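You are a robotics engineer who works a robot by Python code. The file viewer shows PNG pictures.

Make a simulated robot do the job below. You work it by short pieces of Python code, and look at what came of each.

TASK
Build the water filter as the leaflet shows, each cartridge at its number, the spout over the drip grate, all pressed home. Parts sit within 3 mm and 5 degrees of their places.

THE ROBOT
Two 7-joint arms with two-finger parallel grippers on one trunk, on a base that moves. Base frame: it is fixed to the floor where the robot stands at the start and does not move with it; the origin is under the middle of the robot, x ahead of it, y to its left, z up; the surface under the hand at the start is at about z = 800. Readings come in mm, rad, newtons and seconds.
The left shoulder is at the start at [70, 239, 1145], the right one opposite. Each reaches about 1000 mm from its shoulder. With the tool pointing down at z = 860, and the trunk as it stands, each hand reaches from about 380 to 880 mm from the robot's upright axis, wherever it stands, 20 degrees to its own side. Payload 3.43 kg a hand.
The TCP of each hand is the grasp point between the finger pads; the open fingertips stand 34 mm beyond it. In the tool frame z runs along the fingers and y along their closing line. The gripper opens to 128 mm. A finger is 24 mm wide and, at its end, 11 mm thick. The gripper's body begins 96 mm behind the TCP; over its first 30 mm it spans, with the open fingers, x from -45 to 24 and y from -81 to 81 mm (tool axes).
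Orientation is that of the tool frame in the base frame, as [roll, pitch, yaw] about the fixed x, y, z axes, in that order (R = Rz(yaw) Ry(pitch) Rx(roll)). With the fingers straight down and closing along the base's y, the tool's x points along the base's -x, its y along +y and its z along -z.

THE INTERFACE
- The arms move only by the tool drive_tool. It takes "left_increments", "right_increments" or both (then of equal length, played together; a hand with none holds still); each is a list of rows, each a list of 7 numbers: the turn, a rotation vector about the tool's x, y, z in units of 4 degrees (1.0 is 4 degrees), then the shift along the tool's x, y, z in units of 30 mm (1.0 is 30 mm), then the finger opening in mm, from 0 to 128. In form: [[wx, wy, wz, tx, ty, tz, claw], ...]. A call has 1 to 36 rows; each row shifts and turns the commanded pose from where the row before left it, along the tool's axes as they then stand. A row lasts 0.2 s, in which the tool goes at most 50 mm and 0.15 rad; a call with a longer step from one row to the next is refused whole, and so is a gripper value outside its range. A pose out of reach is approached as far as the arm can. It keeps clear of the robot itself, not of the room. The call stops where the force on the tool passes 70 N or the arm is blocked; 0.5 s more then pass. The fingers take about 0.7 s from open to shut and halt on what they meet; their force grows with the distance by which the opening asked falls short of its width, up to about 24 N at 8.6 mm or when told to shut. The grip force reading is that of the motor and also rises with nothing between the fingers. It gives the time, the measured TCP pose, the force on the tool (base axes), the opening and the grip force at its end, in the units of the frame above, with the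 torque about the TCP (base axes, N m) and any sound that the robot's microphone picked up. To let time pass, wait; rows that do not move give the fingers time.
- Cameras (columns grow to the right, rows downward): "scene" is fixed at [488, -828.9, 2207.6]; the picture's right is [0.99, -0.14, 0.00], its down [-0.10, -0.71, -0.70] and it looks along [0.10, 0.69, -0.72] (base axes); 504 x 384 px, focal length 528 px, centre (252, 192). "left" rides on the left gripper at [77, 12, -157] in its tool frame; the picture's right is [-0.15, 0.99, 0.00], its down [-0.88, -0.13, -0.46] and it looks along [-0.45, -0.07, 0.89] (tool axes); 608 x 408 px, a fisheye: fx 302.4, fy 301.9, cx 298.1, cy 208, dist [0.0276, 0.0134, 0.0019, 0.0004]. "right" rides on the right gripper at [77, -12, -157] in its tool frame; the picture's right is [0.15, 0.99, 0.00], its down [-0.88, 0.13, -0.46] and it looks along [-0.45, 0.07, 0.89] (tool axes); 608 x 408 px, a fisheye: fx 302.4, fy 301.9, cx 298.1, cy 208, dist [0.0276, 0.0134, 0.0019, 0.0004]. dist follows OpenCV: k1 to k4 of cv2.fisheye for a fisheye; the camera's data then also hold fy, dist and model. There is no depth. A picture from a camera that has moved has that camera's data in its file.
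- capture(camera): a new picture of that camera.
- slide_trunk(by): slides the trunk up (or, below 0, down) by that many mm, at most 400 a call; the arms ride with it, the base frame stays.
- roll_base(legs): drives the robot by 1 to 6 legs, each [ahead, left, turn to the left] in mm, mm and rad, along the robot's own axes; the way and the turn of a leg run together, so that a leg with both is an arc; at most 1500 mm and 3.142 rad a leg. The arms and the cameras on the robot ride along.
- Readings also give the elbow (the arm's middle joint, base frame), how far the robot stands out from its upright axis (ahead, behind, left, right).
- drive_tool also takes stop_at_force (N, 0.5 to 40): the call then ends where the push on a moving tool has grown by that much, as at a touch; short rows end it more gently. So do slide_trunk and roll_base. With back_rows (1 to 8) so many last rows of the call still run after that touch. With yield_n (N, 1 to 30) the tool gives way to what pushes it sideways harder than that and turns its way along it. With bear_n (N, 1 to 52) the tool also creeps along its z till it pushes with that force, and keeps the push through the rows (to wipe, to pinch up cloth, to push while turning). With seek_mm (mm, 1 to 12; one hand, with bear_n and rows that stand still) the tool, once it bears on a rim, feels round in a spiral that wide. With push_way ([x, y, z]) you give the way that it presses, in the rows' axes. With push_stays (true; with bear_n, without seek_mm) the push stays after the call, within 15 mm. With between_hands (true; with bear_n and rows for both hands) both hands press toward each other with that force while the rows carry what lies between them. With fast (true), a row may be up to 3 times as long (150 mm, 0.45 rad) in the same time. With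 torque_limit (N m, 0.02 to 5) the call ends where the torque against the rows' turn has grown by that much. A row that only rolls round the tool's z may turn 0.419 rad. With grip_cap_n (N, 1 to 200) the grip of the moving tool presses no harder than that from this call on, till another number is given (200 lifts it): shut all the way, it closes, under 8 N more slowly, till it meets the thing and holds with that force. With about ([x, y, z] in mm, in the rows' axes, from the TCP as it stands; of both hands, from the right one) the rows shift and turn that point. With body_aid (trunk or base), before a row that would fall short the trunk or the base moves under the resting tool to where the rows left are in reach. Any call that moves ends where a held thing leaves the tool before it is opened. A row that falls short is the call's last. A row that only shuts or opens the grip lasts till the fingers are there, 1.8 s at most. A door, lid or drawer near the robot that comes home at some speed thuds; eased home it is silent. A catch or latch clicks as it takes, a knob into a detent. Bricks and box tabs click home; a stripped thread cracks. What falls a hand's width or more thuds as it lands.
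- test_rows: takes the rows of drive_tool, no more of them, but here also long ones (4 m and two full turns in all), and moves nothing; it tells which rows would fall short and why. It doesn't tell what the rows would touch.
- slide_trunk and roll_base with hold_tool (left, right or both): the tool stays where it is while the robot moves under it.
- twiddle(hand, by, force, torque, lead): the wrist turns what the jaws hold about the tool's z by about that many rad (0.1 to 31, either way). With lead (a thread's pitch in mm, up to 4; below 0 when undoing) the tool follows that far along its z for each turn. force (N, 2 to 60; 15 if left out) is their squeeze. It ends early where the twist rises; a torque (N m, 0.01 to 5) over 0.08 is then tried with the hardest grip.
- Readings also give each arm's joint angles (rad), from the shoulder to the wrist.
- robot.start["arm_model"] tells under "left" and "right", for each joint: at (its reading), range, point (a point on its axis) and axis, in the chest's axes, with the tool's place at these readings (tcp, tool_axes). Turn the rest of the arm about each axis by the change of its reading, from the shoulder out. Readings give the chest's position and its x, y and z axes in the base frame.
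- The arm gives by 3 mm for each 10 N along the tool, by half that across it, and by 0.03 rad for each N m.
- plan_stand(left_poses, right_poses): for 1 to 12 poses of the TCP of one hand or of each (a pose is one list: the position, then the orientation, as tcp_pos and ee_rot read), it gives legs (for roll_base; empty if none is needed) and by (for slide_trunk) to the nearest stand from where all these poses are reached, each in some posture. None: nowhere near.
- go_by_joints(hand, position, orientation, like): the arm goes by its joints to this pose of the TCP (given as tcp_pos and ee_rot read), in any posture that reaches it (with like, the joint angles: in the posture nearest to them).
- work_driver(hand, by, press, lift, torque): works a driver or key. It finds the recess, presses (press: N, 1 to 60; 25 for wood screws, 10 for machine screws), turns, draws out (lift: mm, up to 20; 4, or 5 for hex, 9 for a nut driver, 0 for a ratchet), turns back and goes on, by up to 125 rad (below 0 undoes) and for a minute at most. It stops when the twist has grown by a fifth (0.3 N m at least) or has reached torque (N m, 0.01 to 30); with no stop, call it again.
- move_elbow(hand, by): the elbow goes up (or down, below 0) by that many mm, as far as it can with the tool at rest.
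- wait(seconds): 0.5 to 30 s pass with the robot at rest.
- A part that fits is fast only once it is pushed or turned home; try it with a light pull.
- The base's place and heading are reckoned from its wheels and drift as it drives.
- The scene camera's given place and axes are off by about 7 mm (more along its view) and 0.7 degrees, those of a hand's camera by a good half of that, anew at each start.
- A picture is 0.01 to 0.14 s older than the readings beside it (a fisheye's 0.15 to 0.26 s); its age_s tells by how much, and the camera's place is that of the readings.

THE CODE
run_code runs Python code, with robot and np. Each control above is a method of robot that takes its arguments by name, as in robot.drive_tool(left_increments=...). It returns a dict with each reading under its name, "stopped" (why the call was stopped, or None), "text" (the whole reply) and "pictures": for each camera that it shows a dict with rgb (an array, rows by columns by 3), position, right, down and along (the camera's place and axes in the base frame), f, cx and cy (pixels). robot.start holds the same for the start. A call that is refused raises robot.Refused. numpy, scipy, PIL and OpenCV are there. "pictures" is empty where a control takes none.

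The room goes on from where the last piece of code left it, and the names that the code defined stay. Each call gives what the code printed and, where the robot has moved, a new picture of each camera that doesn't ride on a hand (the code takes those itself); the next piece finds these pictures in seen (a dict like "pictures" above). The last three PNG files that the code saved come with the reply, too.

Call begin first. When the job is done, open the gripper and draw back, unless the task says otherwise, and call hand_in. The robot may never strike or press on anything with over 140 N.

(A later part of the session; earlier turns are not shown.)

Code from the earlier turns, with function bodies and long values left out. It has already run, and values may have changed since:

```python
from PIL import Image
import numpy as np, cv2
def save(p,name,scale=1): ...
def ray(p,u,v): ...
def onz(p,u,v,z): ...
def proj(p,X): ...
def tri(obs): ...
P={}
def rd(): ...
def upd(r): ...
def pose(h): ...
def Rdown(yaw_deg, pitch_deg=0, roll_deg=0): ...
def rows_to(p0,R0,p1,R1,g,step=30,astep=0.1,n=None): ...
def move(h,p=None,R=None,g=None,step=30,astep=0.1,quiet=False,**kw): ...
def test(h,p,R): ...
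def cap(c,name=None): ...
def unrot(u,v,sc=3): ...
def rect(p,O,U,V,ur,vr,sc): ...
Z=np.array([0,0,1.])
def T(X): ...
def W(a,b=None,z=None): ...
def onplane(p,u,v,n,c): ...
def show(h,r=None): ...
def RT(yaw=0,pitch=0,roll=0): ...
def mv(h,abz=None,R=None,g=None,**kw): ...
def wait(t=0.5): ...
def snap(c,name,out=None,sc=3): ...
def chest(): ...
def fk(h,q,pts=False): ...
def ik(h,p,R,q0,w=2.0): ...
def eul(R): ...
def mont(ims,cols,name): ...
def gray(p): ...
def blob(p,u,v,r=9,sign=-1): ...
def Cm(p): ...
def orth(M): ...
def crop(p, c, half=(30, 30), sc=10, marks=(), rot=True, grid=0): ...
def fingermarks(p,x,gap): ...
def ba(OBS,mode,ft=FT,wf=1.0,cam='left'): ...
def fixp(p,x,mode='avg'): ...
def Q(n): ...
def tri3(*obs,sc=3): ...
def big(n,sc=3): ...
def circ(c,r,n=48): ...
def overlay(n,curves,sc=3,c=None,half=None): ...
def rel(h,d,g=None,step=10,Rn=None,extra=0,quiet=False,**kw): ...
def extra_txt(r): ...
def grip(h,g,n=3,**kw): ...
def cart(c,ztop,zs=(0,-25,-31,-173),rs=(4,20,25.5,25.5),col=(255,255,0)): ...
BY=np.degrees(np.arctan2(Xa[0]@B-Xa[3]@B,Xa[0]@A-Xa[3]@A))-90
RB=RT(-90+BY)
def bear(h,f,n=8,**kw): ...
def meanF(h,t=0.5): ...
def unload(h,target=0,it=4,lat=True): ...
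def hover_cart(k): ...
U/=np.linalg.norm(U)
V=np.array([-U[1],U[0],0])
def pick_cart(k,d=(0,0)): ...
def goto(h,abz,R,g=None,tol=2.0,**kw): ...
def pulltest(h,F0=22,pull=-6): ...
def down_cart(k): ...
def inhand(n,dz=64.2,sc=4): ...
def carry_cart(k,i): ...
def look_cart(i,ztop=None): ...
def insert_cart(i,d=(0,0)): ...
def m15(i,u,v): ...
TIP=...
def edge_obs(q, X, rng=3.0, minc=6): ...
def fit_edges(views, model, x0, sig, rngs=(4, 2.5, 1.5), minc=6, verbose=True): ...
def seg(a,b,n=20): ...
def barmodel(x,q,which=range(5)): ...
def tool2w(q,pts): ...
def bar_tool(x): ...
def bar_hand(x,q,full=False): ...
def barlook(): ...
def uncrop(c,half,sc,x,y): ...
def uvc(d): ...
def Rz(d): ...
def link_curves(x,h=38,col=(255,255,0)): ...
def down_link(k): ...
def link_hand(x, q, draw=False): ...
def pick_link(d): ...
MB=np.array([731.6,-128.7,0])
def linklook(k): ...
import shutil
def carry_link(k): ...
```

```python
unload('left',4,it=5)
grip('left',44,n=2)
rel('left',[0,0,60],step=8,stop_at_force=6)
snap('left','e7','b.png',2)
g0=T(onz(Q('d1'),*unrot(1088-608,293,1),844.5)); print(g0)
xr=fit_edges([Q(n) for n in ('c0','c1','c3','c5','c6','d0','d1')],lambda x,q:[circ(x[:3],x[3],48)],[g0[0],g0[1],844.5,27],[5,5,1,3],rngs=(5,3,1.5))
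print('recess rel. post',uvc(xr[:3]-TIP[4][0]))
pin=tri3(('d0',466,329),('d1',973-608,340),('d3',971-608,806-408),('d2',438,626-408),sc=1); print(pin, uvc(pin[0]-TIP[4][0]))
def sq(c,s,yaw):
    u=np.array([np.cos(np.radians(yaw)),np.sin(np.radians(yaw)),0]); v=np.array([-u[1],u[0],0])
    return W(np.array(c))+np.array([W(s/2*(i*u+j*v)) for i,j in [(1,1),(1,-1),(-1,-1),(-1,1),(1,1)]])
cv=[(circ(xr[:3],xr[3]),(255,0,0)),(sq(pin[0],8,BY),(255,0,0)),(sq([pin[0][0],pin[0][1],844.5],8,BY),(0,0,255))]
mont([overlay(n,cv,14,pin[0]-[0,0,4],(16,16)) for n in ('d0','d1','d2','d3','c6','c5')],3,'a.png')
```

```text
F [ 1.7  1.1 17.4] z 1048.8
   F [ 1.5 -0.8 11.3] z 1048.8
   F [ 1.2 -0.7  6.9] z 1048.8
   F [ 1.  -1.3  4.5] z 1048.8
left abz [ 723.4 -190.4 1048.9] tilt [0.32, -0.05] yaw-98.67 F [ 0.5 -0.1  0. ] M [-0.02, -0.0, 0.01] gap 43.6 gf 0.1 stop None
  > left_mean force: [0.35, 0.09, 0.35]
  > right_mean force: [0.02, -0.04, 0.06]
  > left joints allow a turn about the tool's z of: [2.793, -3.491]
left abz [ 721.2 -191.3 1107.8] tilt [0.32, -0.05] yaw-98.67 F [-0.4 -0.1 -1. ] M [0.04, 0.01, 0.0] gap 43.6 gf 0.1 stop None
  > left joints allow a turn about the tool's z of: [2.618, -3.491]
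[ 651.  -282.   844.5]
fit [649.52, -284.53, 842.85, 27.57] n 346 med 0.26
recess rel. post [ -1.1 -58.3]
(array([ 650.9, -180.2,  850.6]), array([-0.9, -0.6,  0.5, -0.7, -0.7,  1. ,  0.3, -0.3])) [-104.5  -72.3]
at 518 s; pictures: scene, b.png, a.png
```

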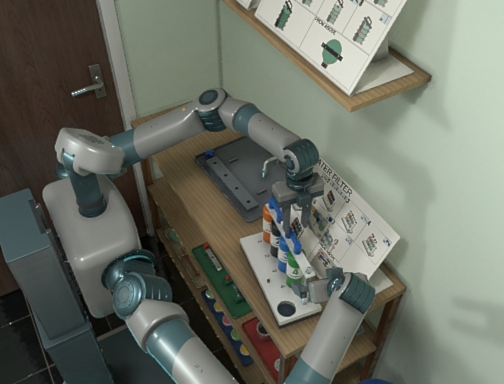

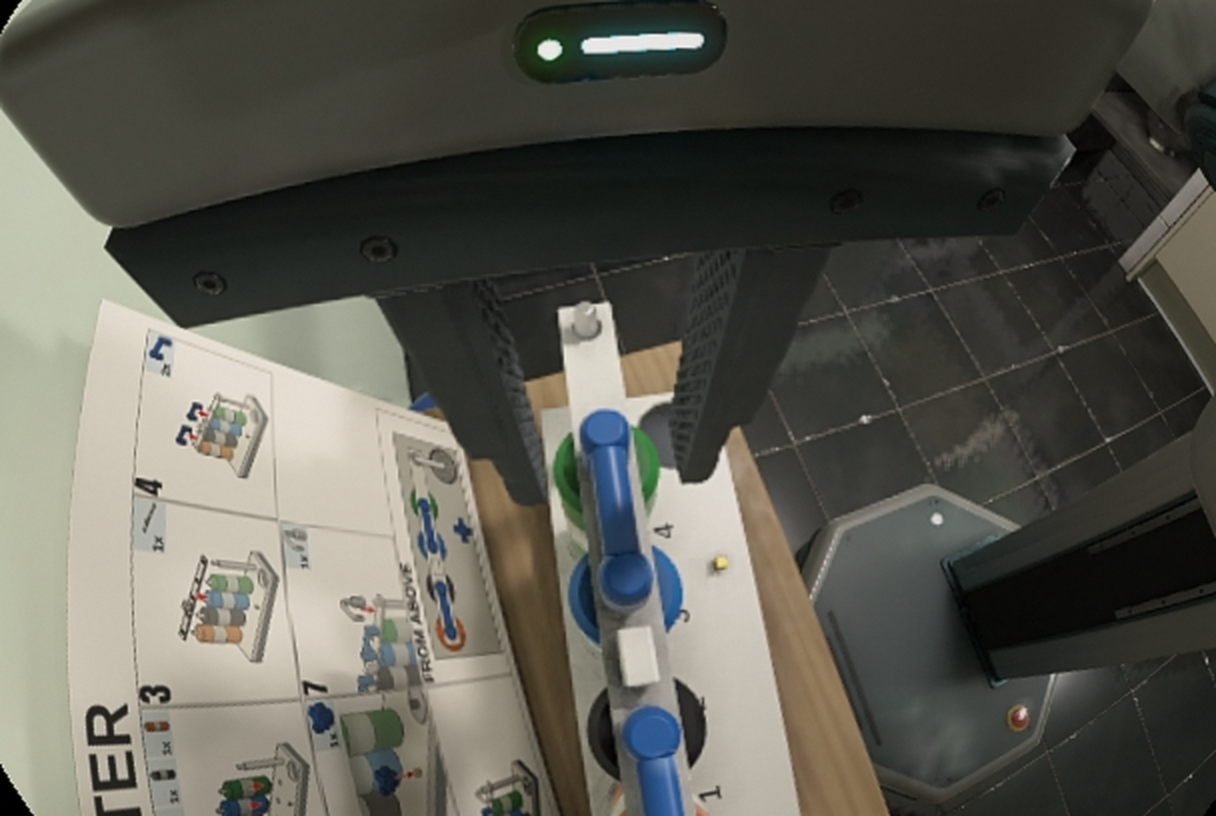

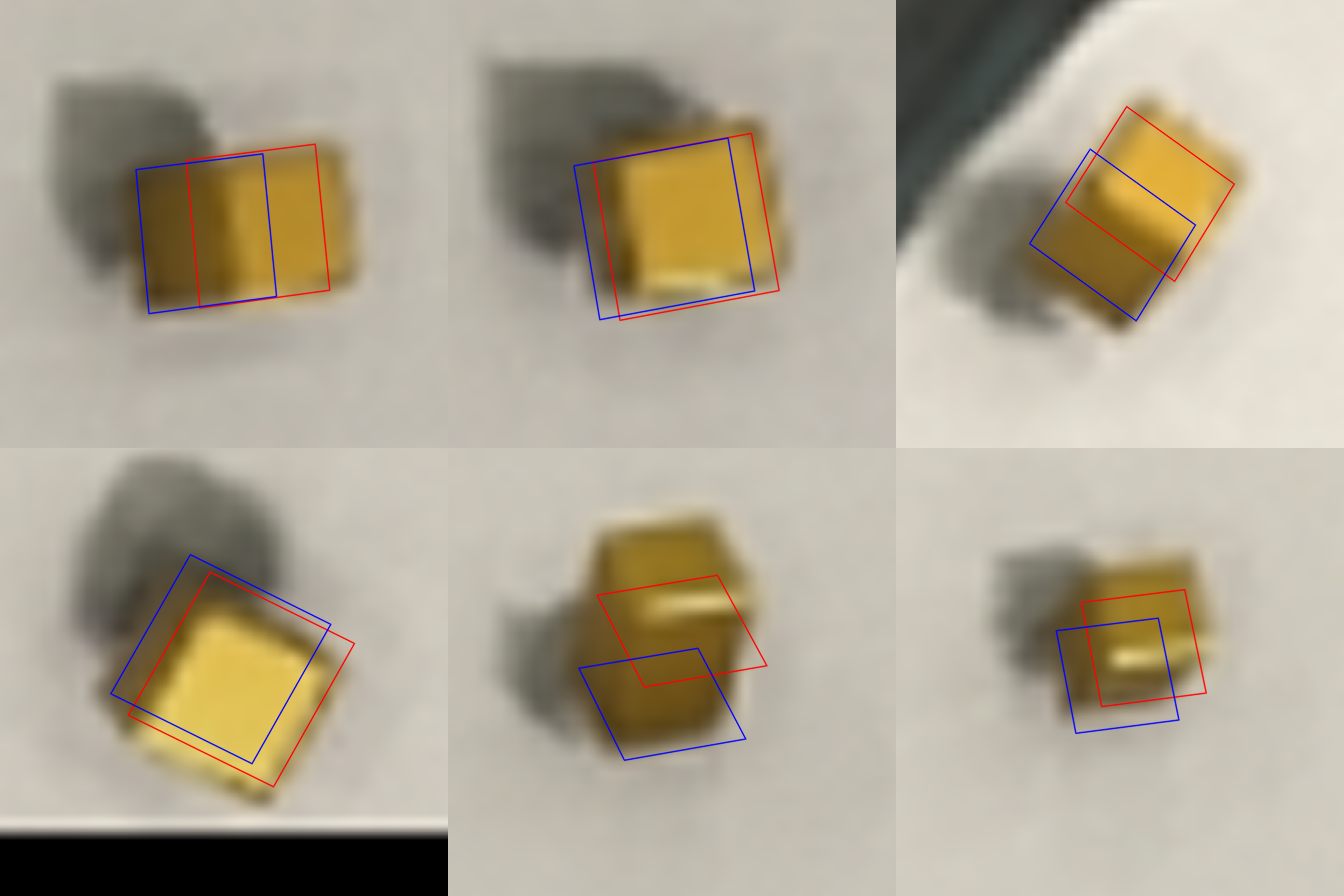

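```python
Ro3=RT(78,58)
print(test('right',W(630,-500,1080),Ro3),test('right',W(630,-490,935),Ro3))
mv('right',[630,-500,1080],Ro3,quiet=True); mv('right',[630,-490,935],Ro3)
RG=RT(BY,22)
mv('left',[760,100,1115],RT(-50),quiet=True)
mv('left',[850,200,1000],RT(BY),g=60,quiet=True); snap('left','n0')
mv('left',[890,172,905],RG); snap('left','n1')
def grate_model(x,q): return [circ(x[:3],x[3],48),circ([x[0],x[1],x[4]],x[5],24)]
xg=fit_edges([Q('n0'),Q('n1'),Q('b2'),Q('l2')],grate_model,[911,168,824,26,838,6],[5,5,5,3,3,1],rngs=(6,4,2,1.5))
cv=[(X,(255,0,0)) for X in grate_model(xg,None)]+[(circ([xg[0],xg[1],804],xg[3]),(0,0,255))]
mont([overlay(n,cv,7,xg[:3],(50,50)) for n in ('n0','n1','b2','l2')],2,'a.png')
snap('right','r7','b.png',2)
```

```text
every row is in reach every row is in reach
right abz [ 631.7 -491.   931.7] tilt [9.9, 47.69] yaw78.23 F [-0.7  1.4  0.1] M [-0.02, 0.02, 0.02] gap 128.3 gf 0.1 stop None
left abz [890.7 172.1 905.9] tilt [21.45, -3.13] yaw-8.50 F [ 0.5  0.4 -0.3] M [-0.01, 0.03, -0.01] gap 59.7 gf 0.0 stop None
fit [912.46, 167.52, 821.84, 26.9, 835.1, 6.73] n 255 med 0.36
at 530 s; pictures: scene, a.png, b.png
```

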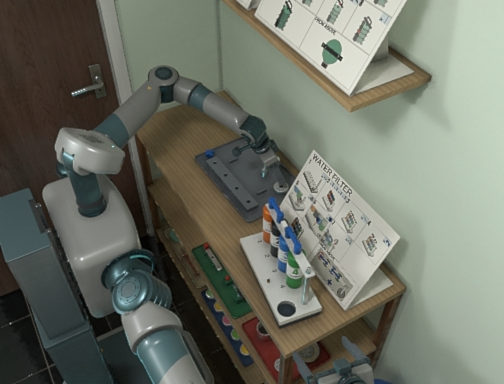

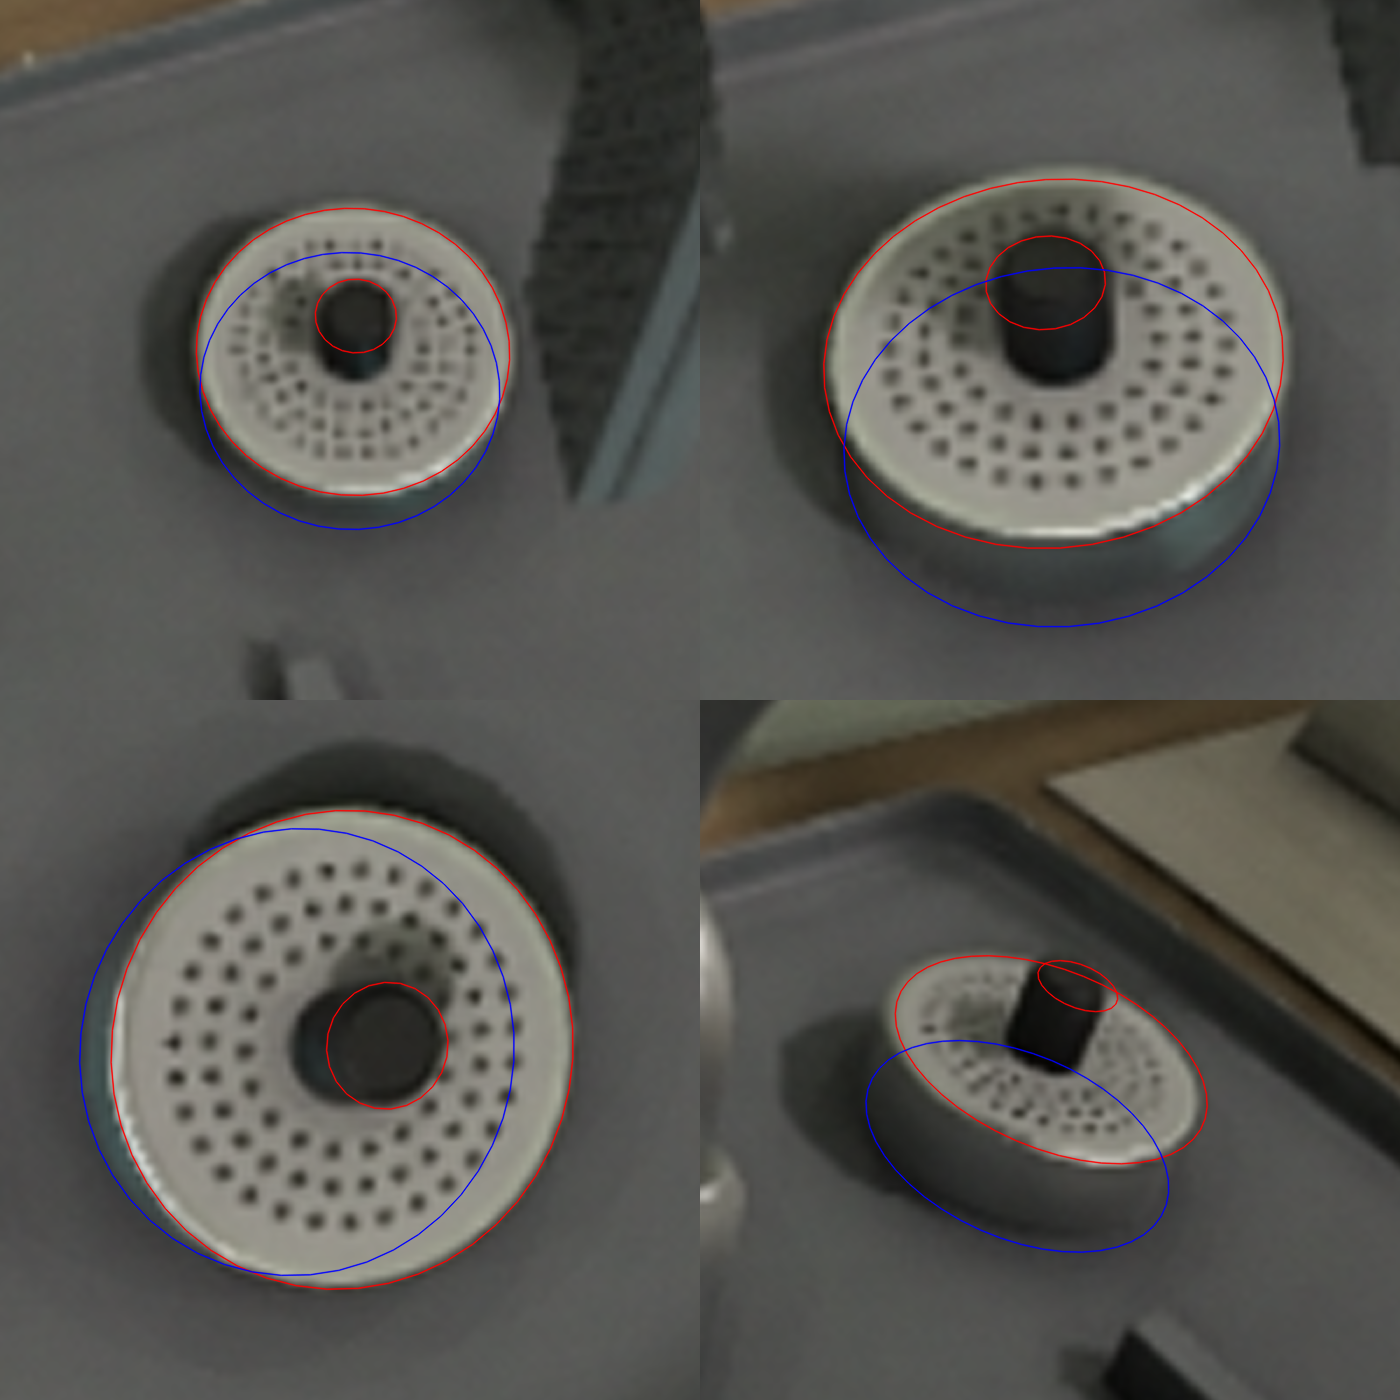

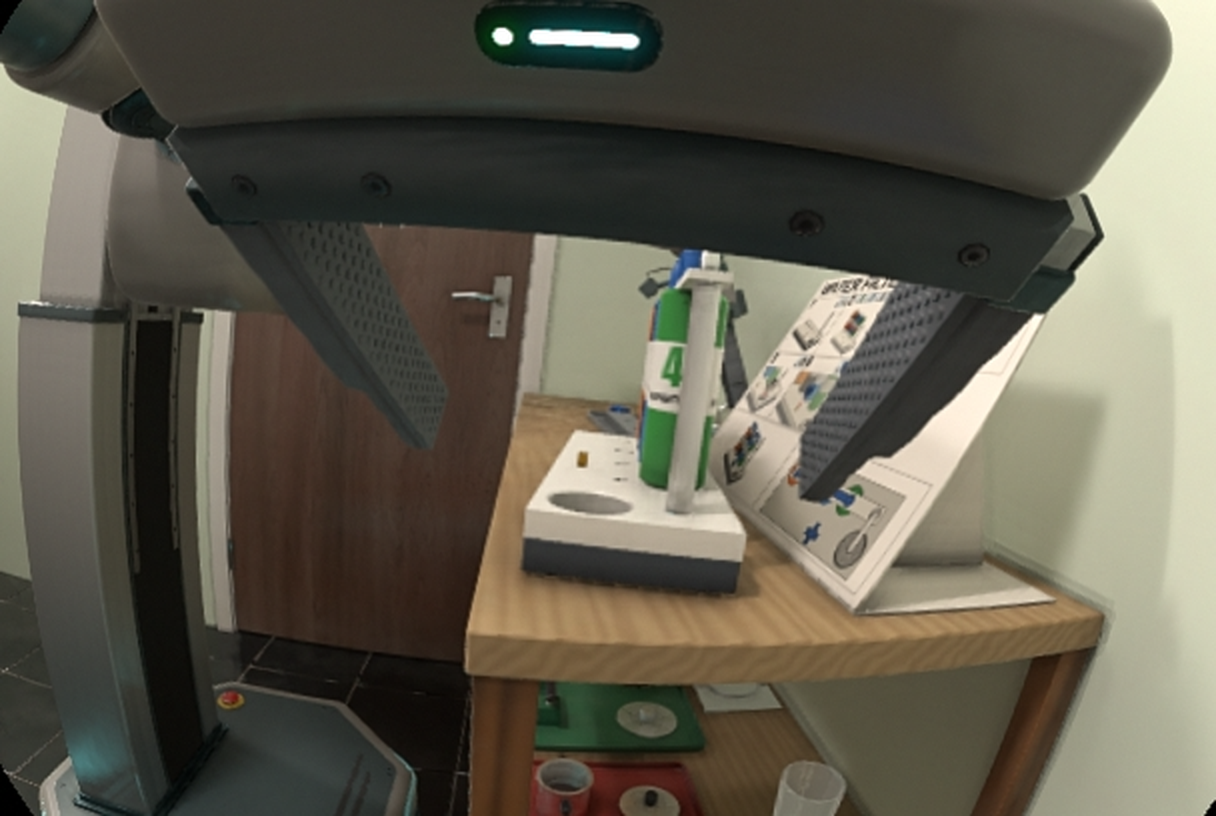

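```python
ga=np.array([912.3,167.3,0])
w=ga-9.6*V
mv('left',[w[0],w[1],885],RG,g=28,step=8,quiet=True)
mv('left',[w[0],w[1],866],RG,step=4,stop_at_force=4)
snap('left','n2'); q=Q('n2'); print(T(q['tcpb']))
xg2=fit_edges([q],lambda x,q:[circ(x[:3],x[3],96)],[912.3,167.3,823.5,26.8],[5,5,0.2,0.2],rngs=(4,2,1.5))
print('axis - tcp (U,V)',uvc(xg2[:3]-T(q['tcpb'])))
Image.fromarray(overlay('n2',[(circ(xg2[:3],xg2[3]),(255,0,0)),(circ([xg2[0],xg2[1],837.5],6.5),(255,0,0))],8,xg2[:3],(60,60))).save('a.png')
```

```text
left abz [902.3 168.9 866.2] tilt [20.69, -3.21] yaw-8.47 F [-0.8  0.2  0.3] M [0.01, 0.03, 0.0] gap 27.6 gf 0.1 stop None
[902.1 167.7 866.4]
fit [911.61, 167.0, 823.48, 26.55] n 71 med 0.14
axis - tcp (U,V) [-0.7  9.5]
at 533 s; pictures: scene, a.png
```

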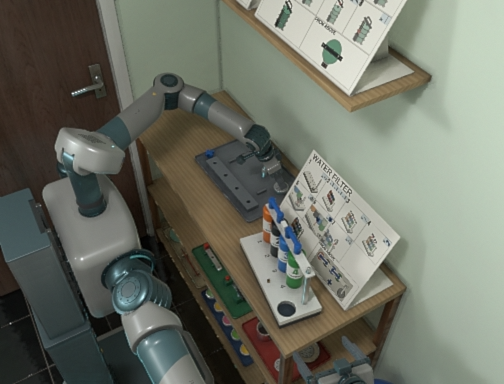

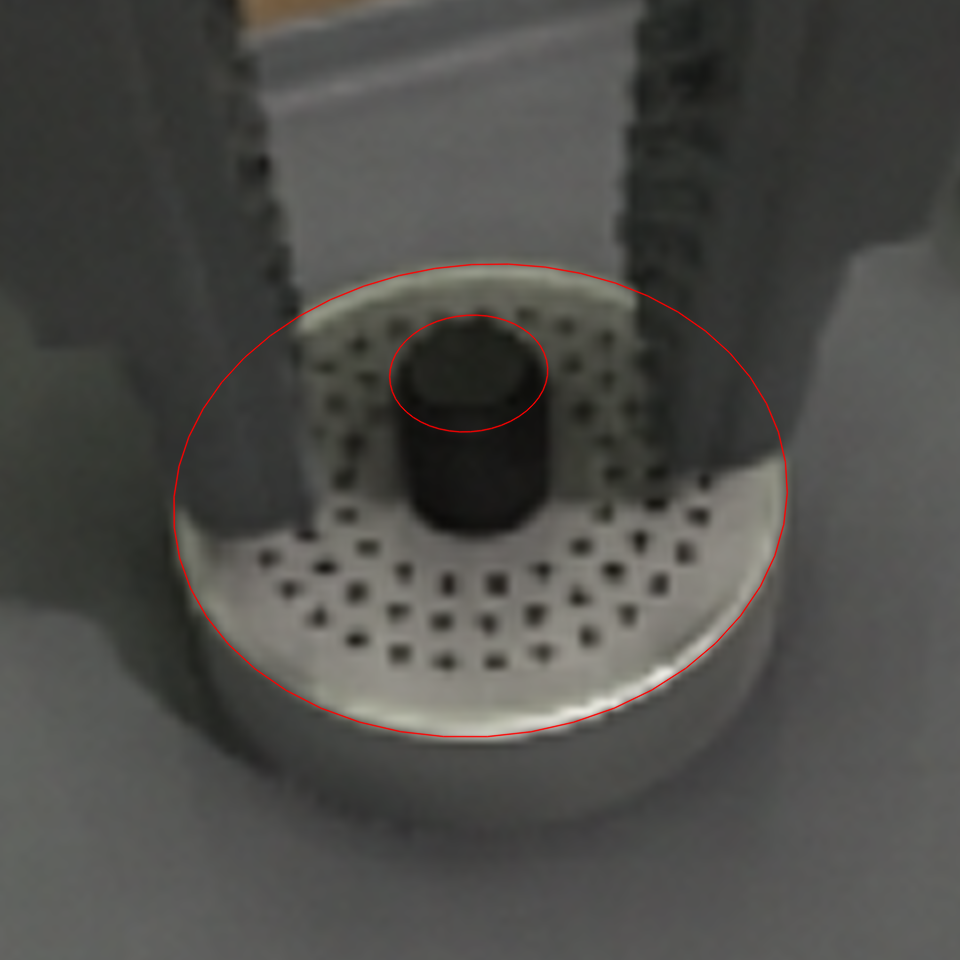

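```python
r=rel('left',-0.4*U+np.array([0,0,-11]),step=0.7,stop_at_force=3)
rel('left',[0,0,0.8],step=1,quiet=True)
grip('left',18,n=2); grip('left',0,n=4); snap('left','n3'); q3=Q('n3'); print(T(q3['tcpb']))
r=rel('left',[0,0,12],step=2,stop_at_force=5); assert not r['stopped']
rel('left',[0,0,70],step=10); snap('left','n4'); q4=Q('n4')
xg3=fit_edges([q3],lambda x,q:[circ(x[:3],x[3],96)],[911.8,167.1,823.5,26.6],[5,5,0.2,0.2],rngs=(4,2,1.5))
GT=(W(xg3[:3])-q3['tcpb'])@q3['Rb']; GN=Z@q3['Rb']; print('grate centre in tool',GT,'normal',GN.round(3).tolist())
def in_tool_curve(q_from,X,q_to): return tool2w(q_to,(X-q_from['tcpb'])@q_from['Rb'])
cv=[circ(xg3[:3],xg3[3]),circ([xg3[0],xg3[1],837.5],6.5),circ([xg3[0],xg3[1],803.5],26.6)]
mont([overlay('n3',[(X,(255,0,0)) for X in cv],6,xg3[:3],(60,60)),overlay('n4',[(in_tool_curve(q3,X,q4),(255,0,0)) for X in cv],6,T(tool2w(q4,GT)),(60,60))],2,'a.png')
```

```text
left abz [902.6 168.9 858.8] tilt [20.7, -3.14] yaw-8.54 F [-0.1 -1.1  0.4] M [-0.02, -0.01, 0.03] gap 27.6 gf 0.1 stop stopped in row 16 (left hand): the force on the tool changed by as much as was asked; the commanded pose now lies on the row's line, as far along as the tool got
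  > left joints allow a turn about the tool's z of: [4.014, -2.094]
  > stopped in row 16 (left hand): the force on the tool changed by as much as was asked; the commanded pose now lies on the row's line, as far along as the tool got
left abz [901.6 167.6 858. ] tilt [20.7, -3.14] yaw-8.54 F [0.  0.  0.6] M [-0.01, -0.01, 0.0] gap 17.8 gf 0.0 stop None
  > left_mean force: [-0.1, -0.24, -0.27]
  > right_mean force: [-0.16, 0.16, -0.12]
  > left joints allow a turn about the tool's z of: [4.014, -2.094]
left abz [901.6 167.5 858. ] tilt [21.11, -3.25] yaw-8.41 F [0.1 0.9 0.1] M [-0.04, 0.01, -0.01] gap 12.7 gf 24.0 stop None
  > left_mean force: [-0.03, -0.06, -0.03]
  > right_mean force: [0.06, 0.13, 0.14]
  > left joints allow a turn about the tool's z of: [4.014, -2.094]
[901.7 167.5 858.5]
left abz [900.8 168.4 870.2] tilt [21.04, -3.36] yaw-8.46 F [-0.1 -0.6 -0.4] M [-0.04, -0.03, 0.05] gap 12.7 gf 23.8 stop None
  > left joints allow a turn about the tool's z of: [4.014, -2.094]
left abz [901.9 167.2 938.8] tilt [21.06, -3.24] yaw-8.41 F [ 0.5 -0.1  0.1] M [0.0, 0.0, 0.04] gap 12.7 gf 24.6 stop None
  > left joints allow a turn about the tool's z of: [4.014, -2.094]
fit [911.36, 166.31, 823.49, 26.53] n 80 med 0.23
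grate centre in tool [ 4.   0.4 36.1] normal [-0.372, -0.003, -0.928]
at 544 s; pictures: scene, a.png
```

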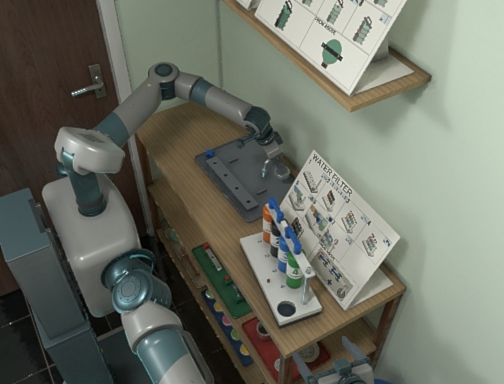

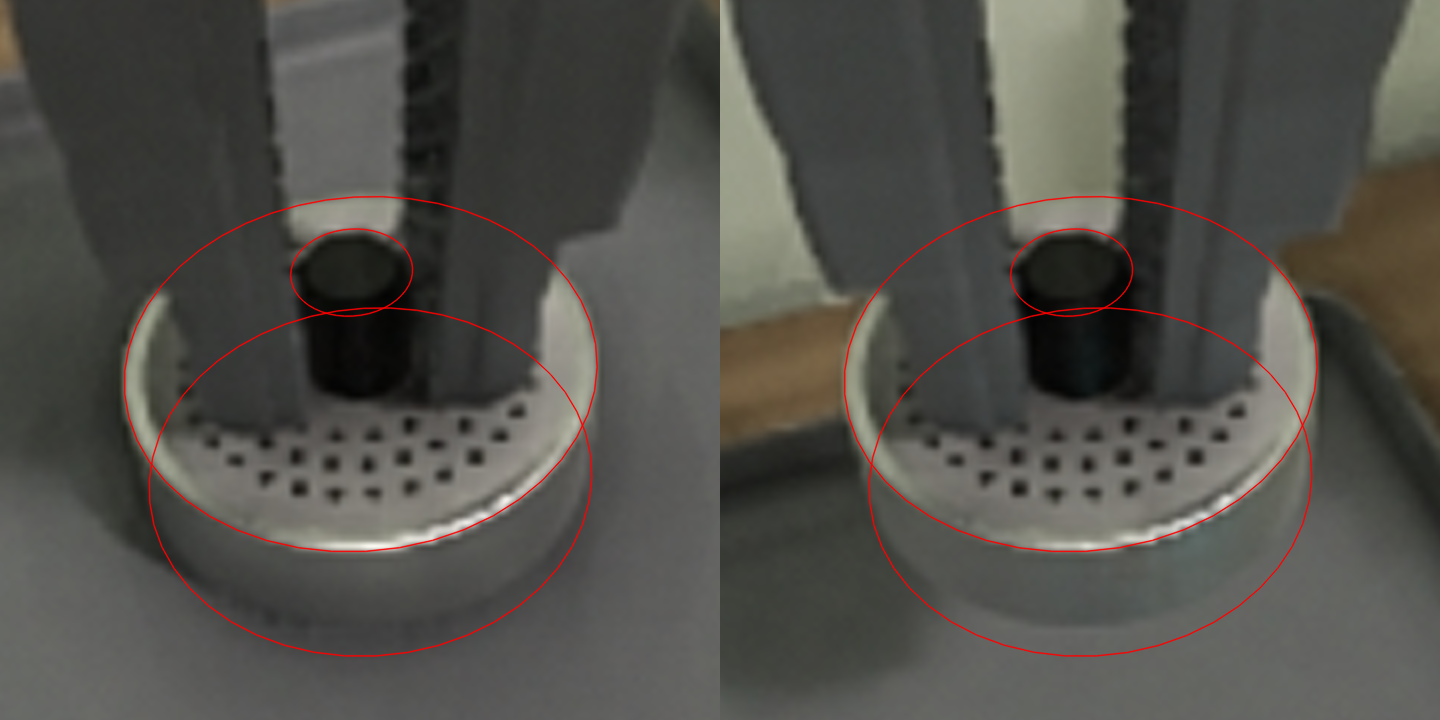

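```python
RG2=q3['Rb'].copy()
off=T(RG2@GT); print(off)
REC=np.array([650.0,-284.3,844.5])
mv('left',[760,175,960],RG2,step=20,quiet=True)
mv('left',[630,150,960],RG2,step=20,quiet=True)
print(test('left',W(620,-283,950),RG2))
mv('left',[615,-280,950],RG2,step=25,quiet=True)
t=REC-off+[0,0,20+22]
r=mv('left',t,RG2,step=6,stop_at_force=4)
def gratelook():
    snap('left','n5'); snap('right','r8'); q=Q('n5'); tc=T(q['tcpb']); gc=T(tool2w(q,GT)); print('tcp',tc,'grate',gc)
    def mod(x,q):
        t=np.radians(np.linspace(171.5-80,171.5+80,50)); return [W(x[:3])+x[3]*np.array([W(np.cos(k),np.sin(k),0) for k in t])]
    x=fit_edges([q],mod,[*REC,27.6],[4,4,0.1,0.1],rngs=(5,3,1.5),minc=3); print('recess - grate (U,V)',uvc(x[:3]-gc))
    a=overlay('n5',[(circ(x[:3],x[3]),(255,0,0)),(circ(gc,26.6),(255,255,0))],7,(x[:3]+gc)/2,(60,60))
    b=crop(P['r8'],proj(Q('r8'),W(650,-284,865)),(42,42),10)
    mont([a,b],2,'a.png'); return x[:3]-gc
dg=gratelook()
```

```text
[  9.6  -1.2 -35. ]
every row is in reach
left abz [ 641.5 -284.5  920.2] tilt [21.04, -3.0] yaw-8.03 F [-0.7  0.4  0. ] M [-0.01, 0.0, 0.0] gap 12.7 gf 24.3 stop None
tcp [ 639.9 -285.2  919.7] grate [ 649.4 -286.2  884.6]
fit [647.77, -285.53, 844.5, 27.61] n 54 med 0.24
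recess - grate (U,V) [-0.5 -1.7]
at 555 s; pictures: scene, a.png
```

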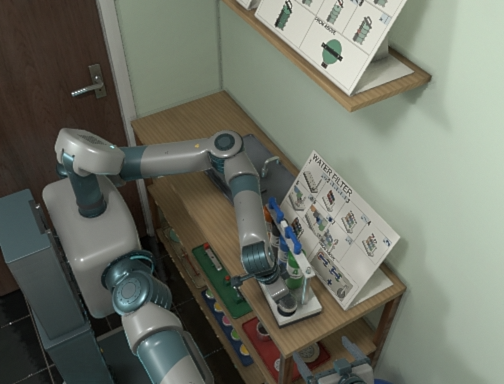

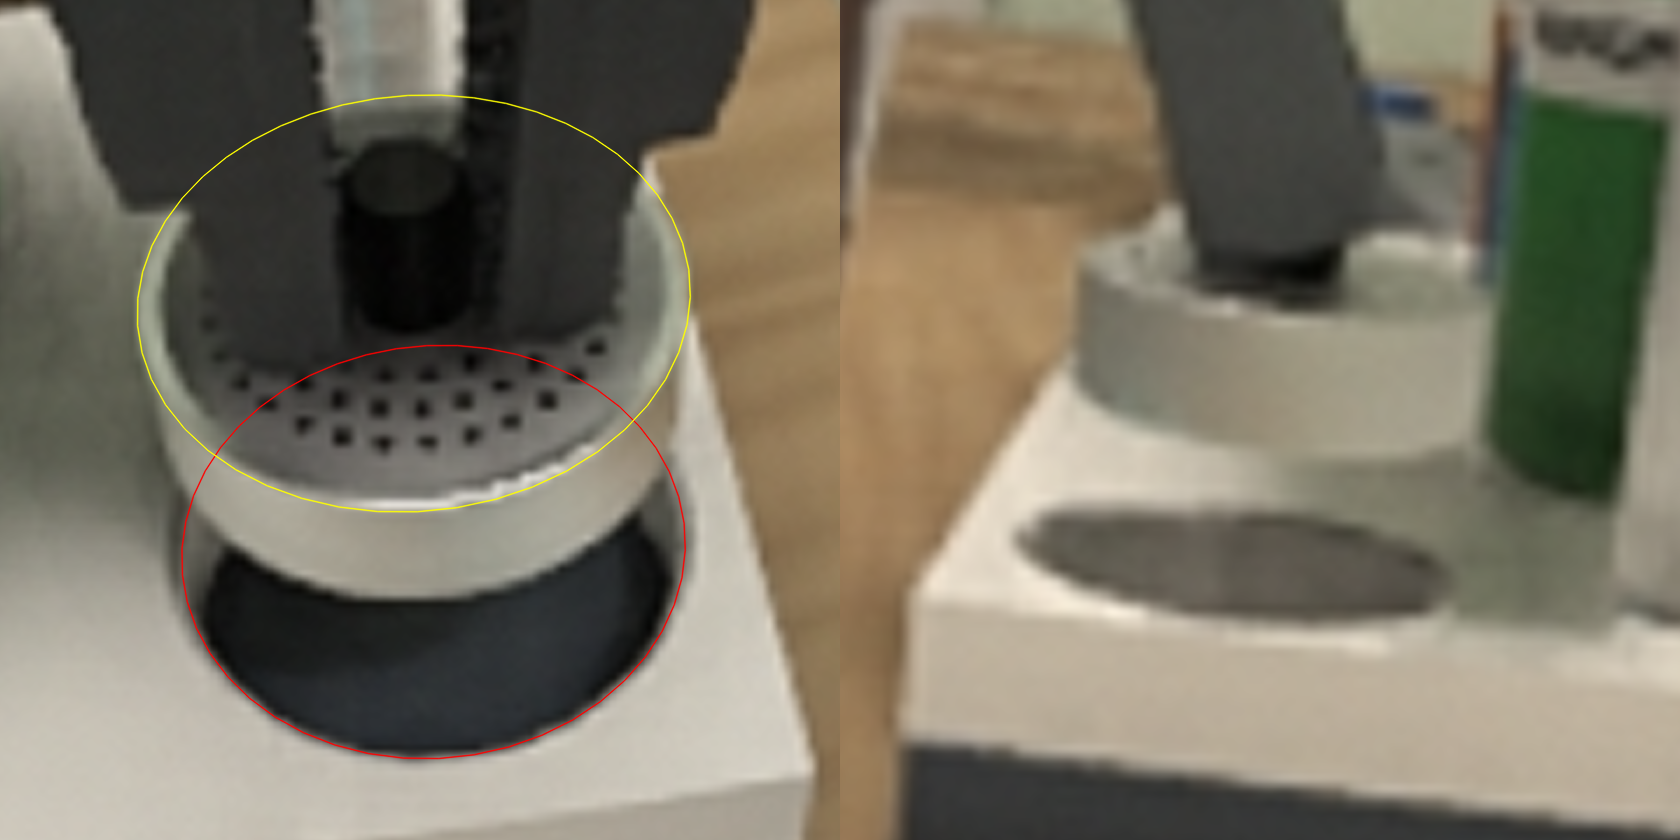

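```python
rel('left',-1.8*V-0.6*U+np.array([0,0,-18]),step=3,stop_at_force=4)
dg=gratelook()
```

```text
left abz [ 637.7 -282.6  902.5] tilt [20.93, -2.98] yaw-8.03 F [-0.2 -0.5 -1. ] M [0.04, 0.02, 0.03] gap 12.7 gf 23.6 stop None
  > left joints allow a turn about the tool's z of: [4.887, -1.396]
tcp [ 637.5 -283.7  903.2] grate [ 647.1 -284.8  868.1]
fit [648.69, -285.85, 844.51, 27.89] n 52 med 0.14
recess - grate (U,V) [0.8 1.7]
at 558 s; pictures: scene, a.png
```

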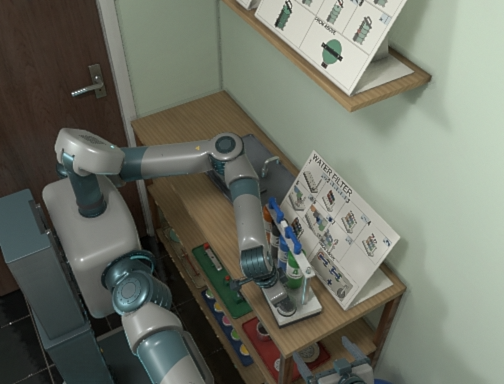

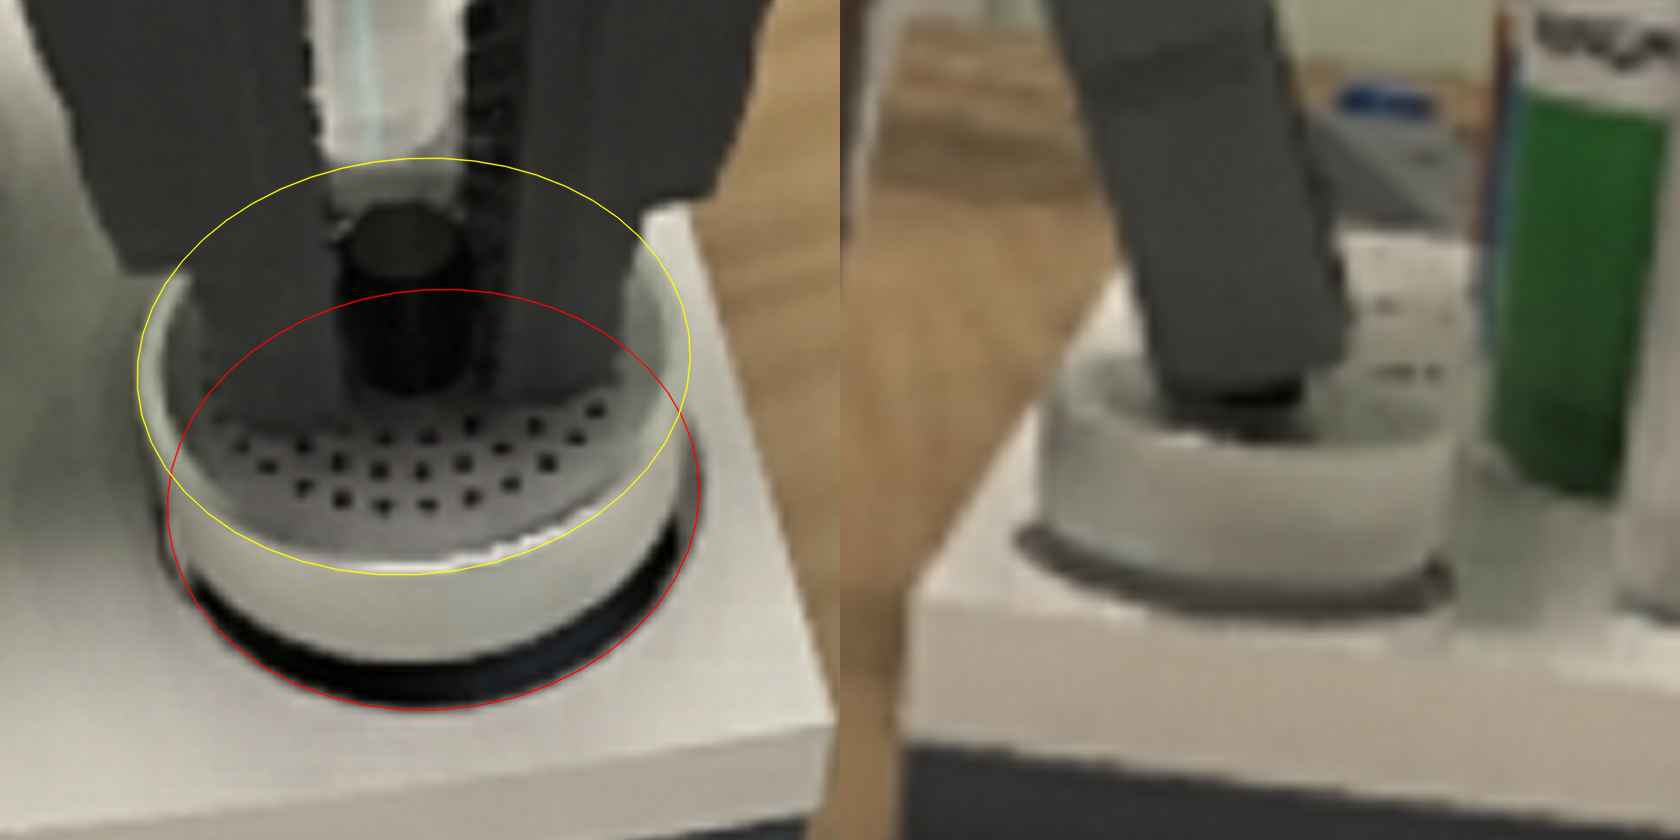

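```python
r=rel('left',0.5*V+0.4*U+np.array([0,0,-2]),step=1,stop_at_force=4)
r=rel('left',[0,0,-30],step=1,stop_at_force=5)
print(meanF('left')); dg=gratelook()
```

```text
left abz [ 638.6 -282.1  899.7] tilt [20.93, -2.98] yaw-8.03 F [ 0.1 -0.1  0.2] M [0.03, 0.01, 0.02] gap 12.7 gf 23.9 stop None
  > left joints allow a turn about the tool's z of: [4.887, -1.396]
left abz [ 637.5 -282.4  881.2] tilt [21.04, -3.01] yaw-7.93 F [-0.6  0.1  0.1] M [-0.04, -0.0, 0.04] gap 12.7 gf 24.5 stop stopped in row 23 (left hand): the force on the tool changed by as much as was asked; the commanded pose now lies on the row's line, as far along as the tool got
  > left joints allow a turn about the tool's z of: [4.887, -1.396]
  > stopped in row 23 (left hand): the force on the tool changed by as much as was asked; the commanded pose now lies on the row's line, as far along as the tool got
[-0.1  0.4  0.4]
tcp [ 637.6 -283.2  881.7] grate [ 647.2 -284.3  846.6]
fit [648.53, -286.06, 844.51, 27.97] n 45 med 0.21
recess - grate (U,V) [1.6 1.6]
at 566 s; pictures: scene, a.png
```

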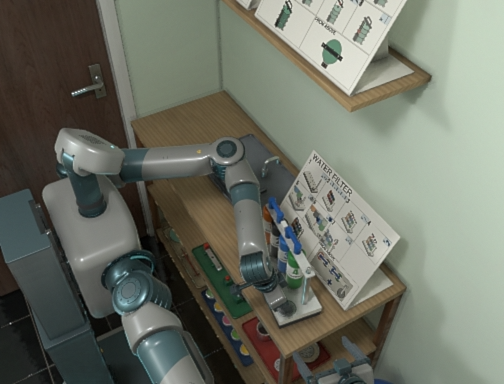

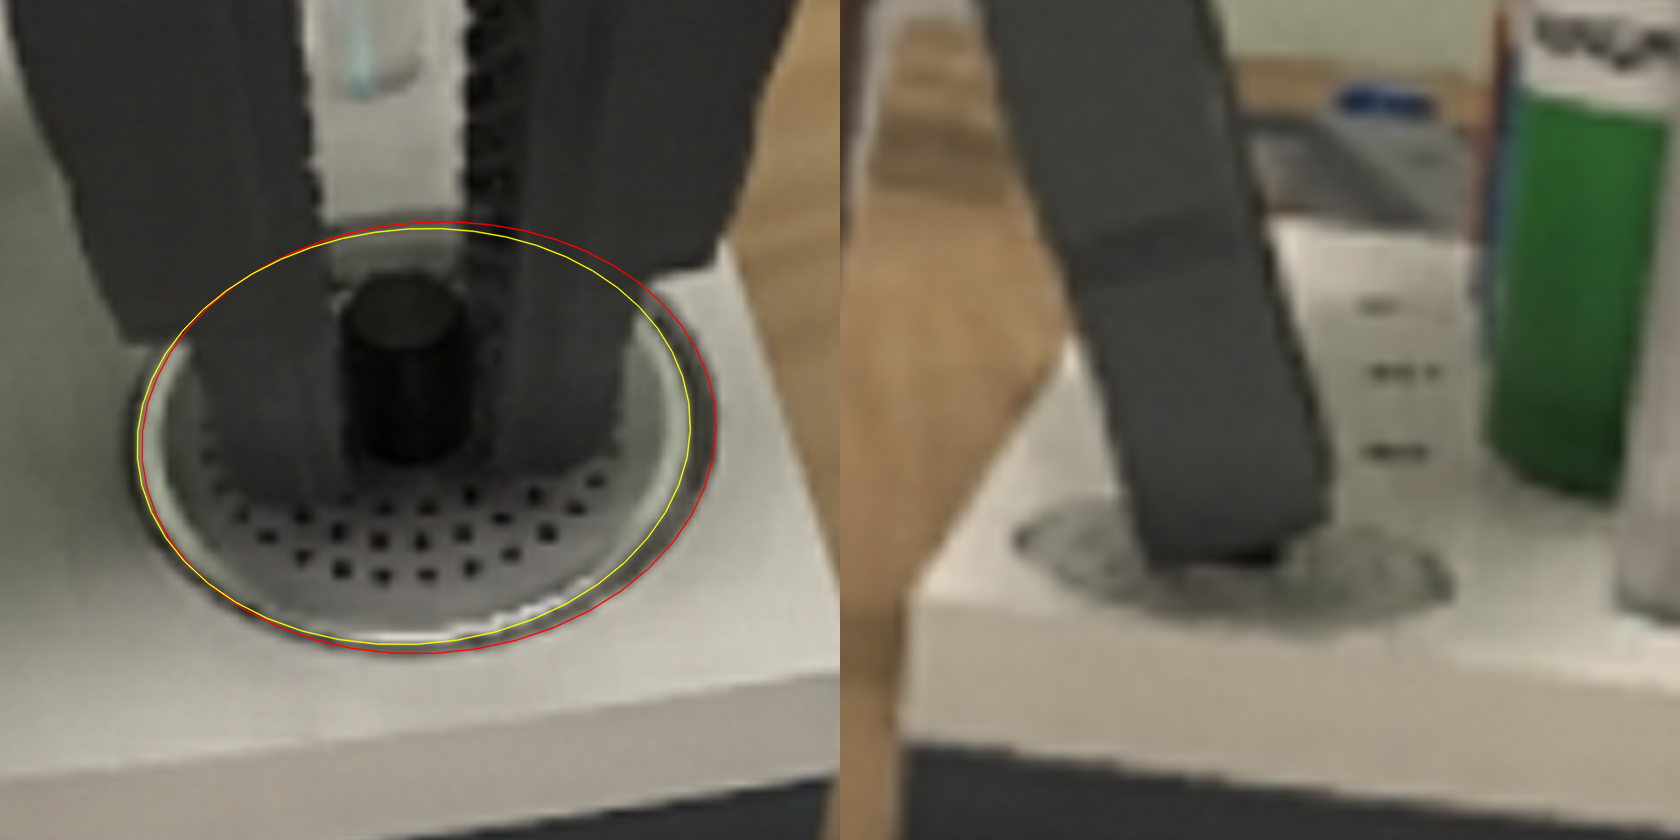

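```python
rel('left',0.6*U,step=1,quiet=True)
def down_way(h): return (pose(h)[1].T@-Z).tolist()
r=bear('left',15,push_way=down_way('left'))
unload('left',2,it=5)
grip('left',30,n=2)
rel('left',-20*V+np.array([0,0,60]),step=8,stop_at_force=5)
snap('left','n6'); snap('right','r8')
a=overlay('n6',[],7,REC,(60,60)); b=crop(P['r8'],proj(Q('r8'),W(650,-284,865)),(42,42),10)
mont([a,b],2,'a.png')
```

```text
left abz [ 636.5 -283.4  880.8] tilt [21.6, -3.21] yaw-7.98 F [ 0.6  0.8 13.9] M [0.05, -0.19, 0.0] gap 12.7 gf 24.3 stop None
  > left_mean force: [0.24, 1.0, 12.11]
  > right_mean force: [-0.21, 0.16, 0.05]
  > left joints allow a turn about the tool's z of: [4.887, -1.396]
   F [ 1.5  1.1 13.9] z 880.8
   F [ 0.4 -1.   7.3] z 880.8
   F [ 0.7 -1.1  4.7] z 880.9
   F [-0.8  0.9  2.8] z 881.0
left abz [ 636.9 -283.6  880.8] tilt [20.96, -3.54] yaw-8.03 F [-0.3 -2.4  5.3] M [-0.02, 0.01, -0.02] gap 29.4 gf 0.0 stop None
  > left_mean force: [-0.11, -0.9, 3.7]
  > right_mean force: [-0.09, 0.37, -0.25]
  > left joints allow a turn about the tool's z of: [4.887, -1.396]
left abz [ 619.8 -279.7  939.5] tilt [20.92, -3.47] yaw-8.01 F [-0.  -0.3  0.1] M [-0.01, -0.02, -0.03] gap 29.6 gf 0.1 stop None
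  > left joints allow a turn about the tool's z of: [4.887, -1.222]
at 576 s; pictures: scene, a.png
```

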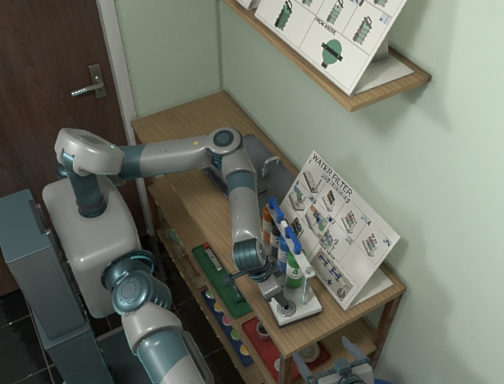

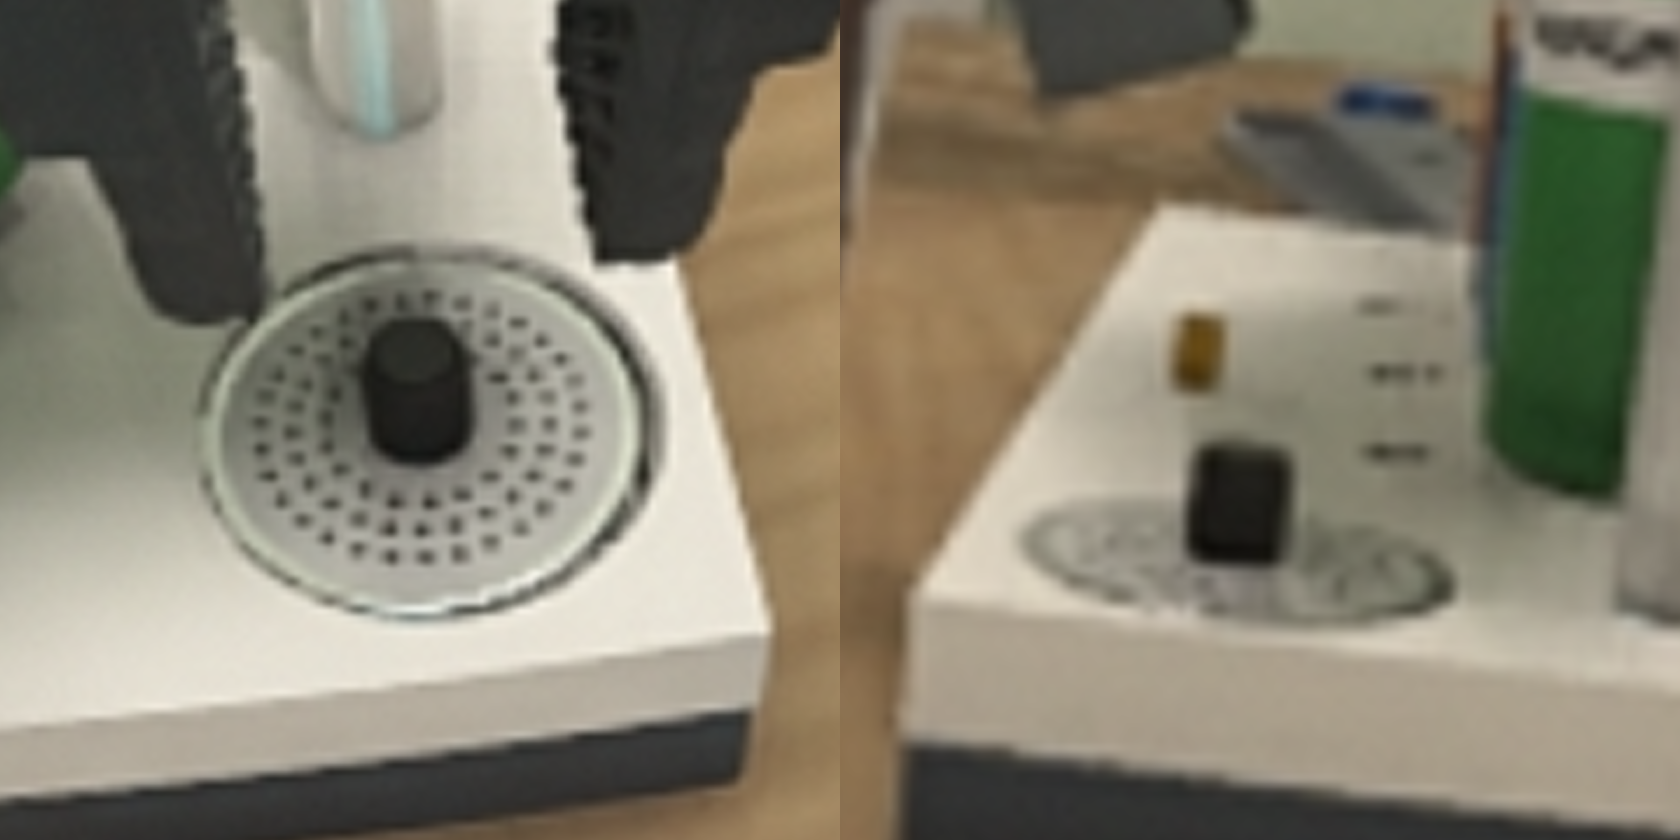

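```python
mv('left',[625,-178,930],RG,g=70,quiet=True); snap('left','pin0')
mv('left',[625,100,960],RG,quiet=True)
for i,(pp,R) in enumerate([([790,463,900],RT(0)),([750,463,880],RT(0,25)),([765,480,885],RT(-80,25))]):
    print(test('left',W(pp),R)); mv('left',pp,R,g=90); snap('left','v%d'%i)
mont([overlay(n,[],8,[763,463,818],(40,40)) for n in ('v0','v1','v2')]+[overlay('pin0',[],8,[651,-180,850],(40,40))],2,'a.png')
```

```text
every row is in reach
left abz [790.  460.7 903.6] tilt [0.06, 0.09] yaw0.18 F [-0.3 -0.1 -0.7] M [-0.04, 0.01, -0.01] gap 89.6 gf 0.1 stop None
every row is in reach
left abz [748.9 462.5 876.1] tilt [24.35, 0.09] yaw0.05 F [ 0.1 -0.5 -0.8] M [-0.01, -0.02, -0.03] gap 89.6 gf 0.1 stop None
every row is in reach
left abz [765.3 480.6 885.6] tilt [3.96, -23.87] yaw-80.19 F [0.1 0.2 0.7] M [-0.03, 0.01, 0.02] gap 89.6 gf 0.0 stop None
at 592 s; pictures: scene, a.png
```

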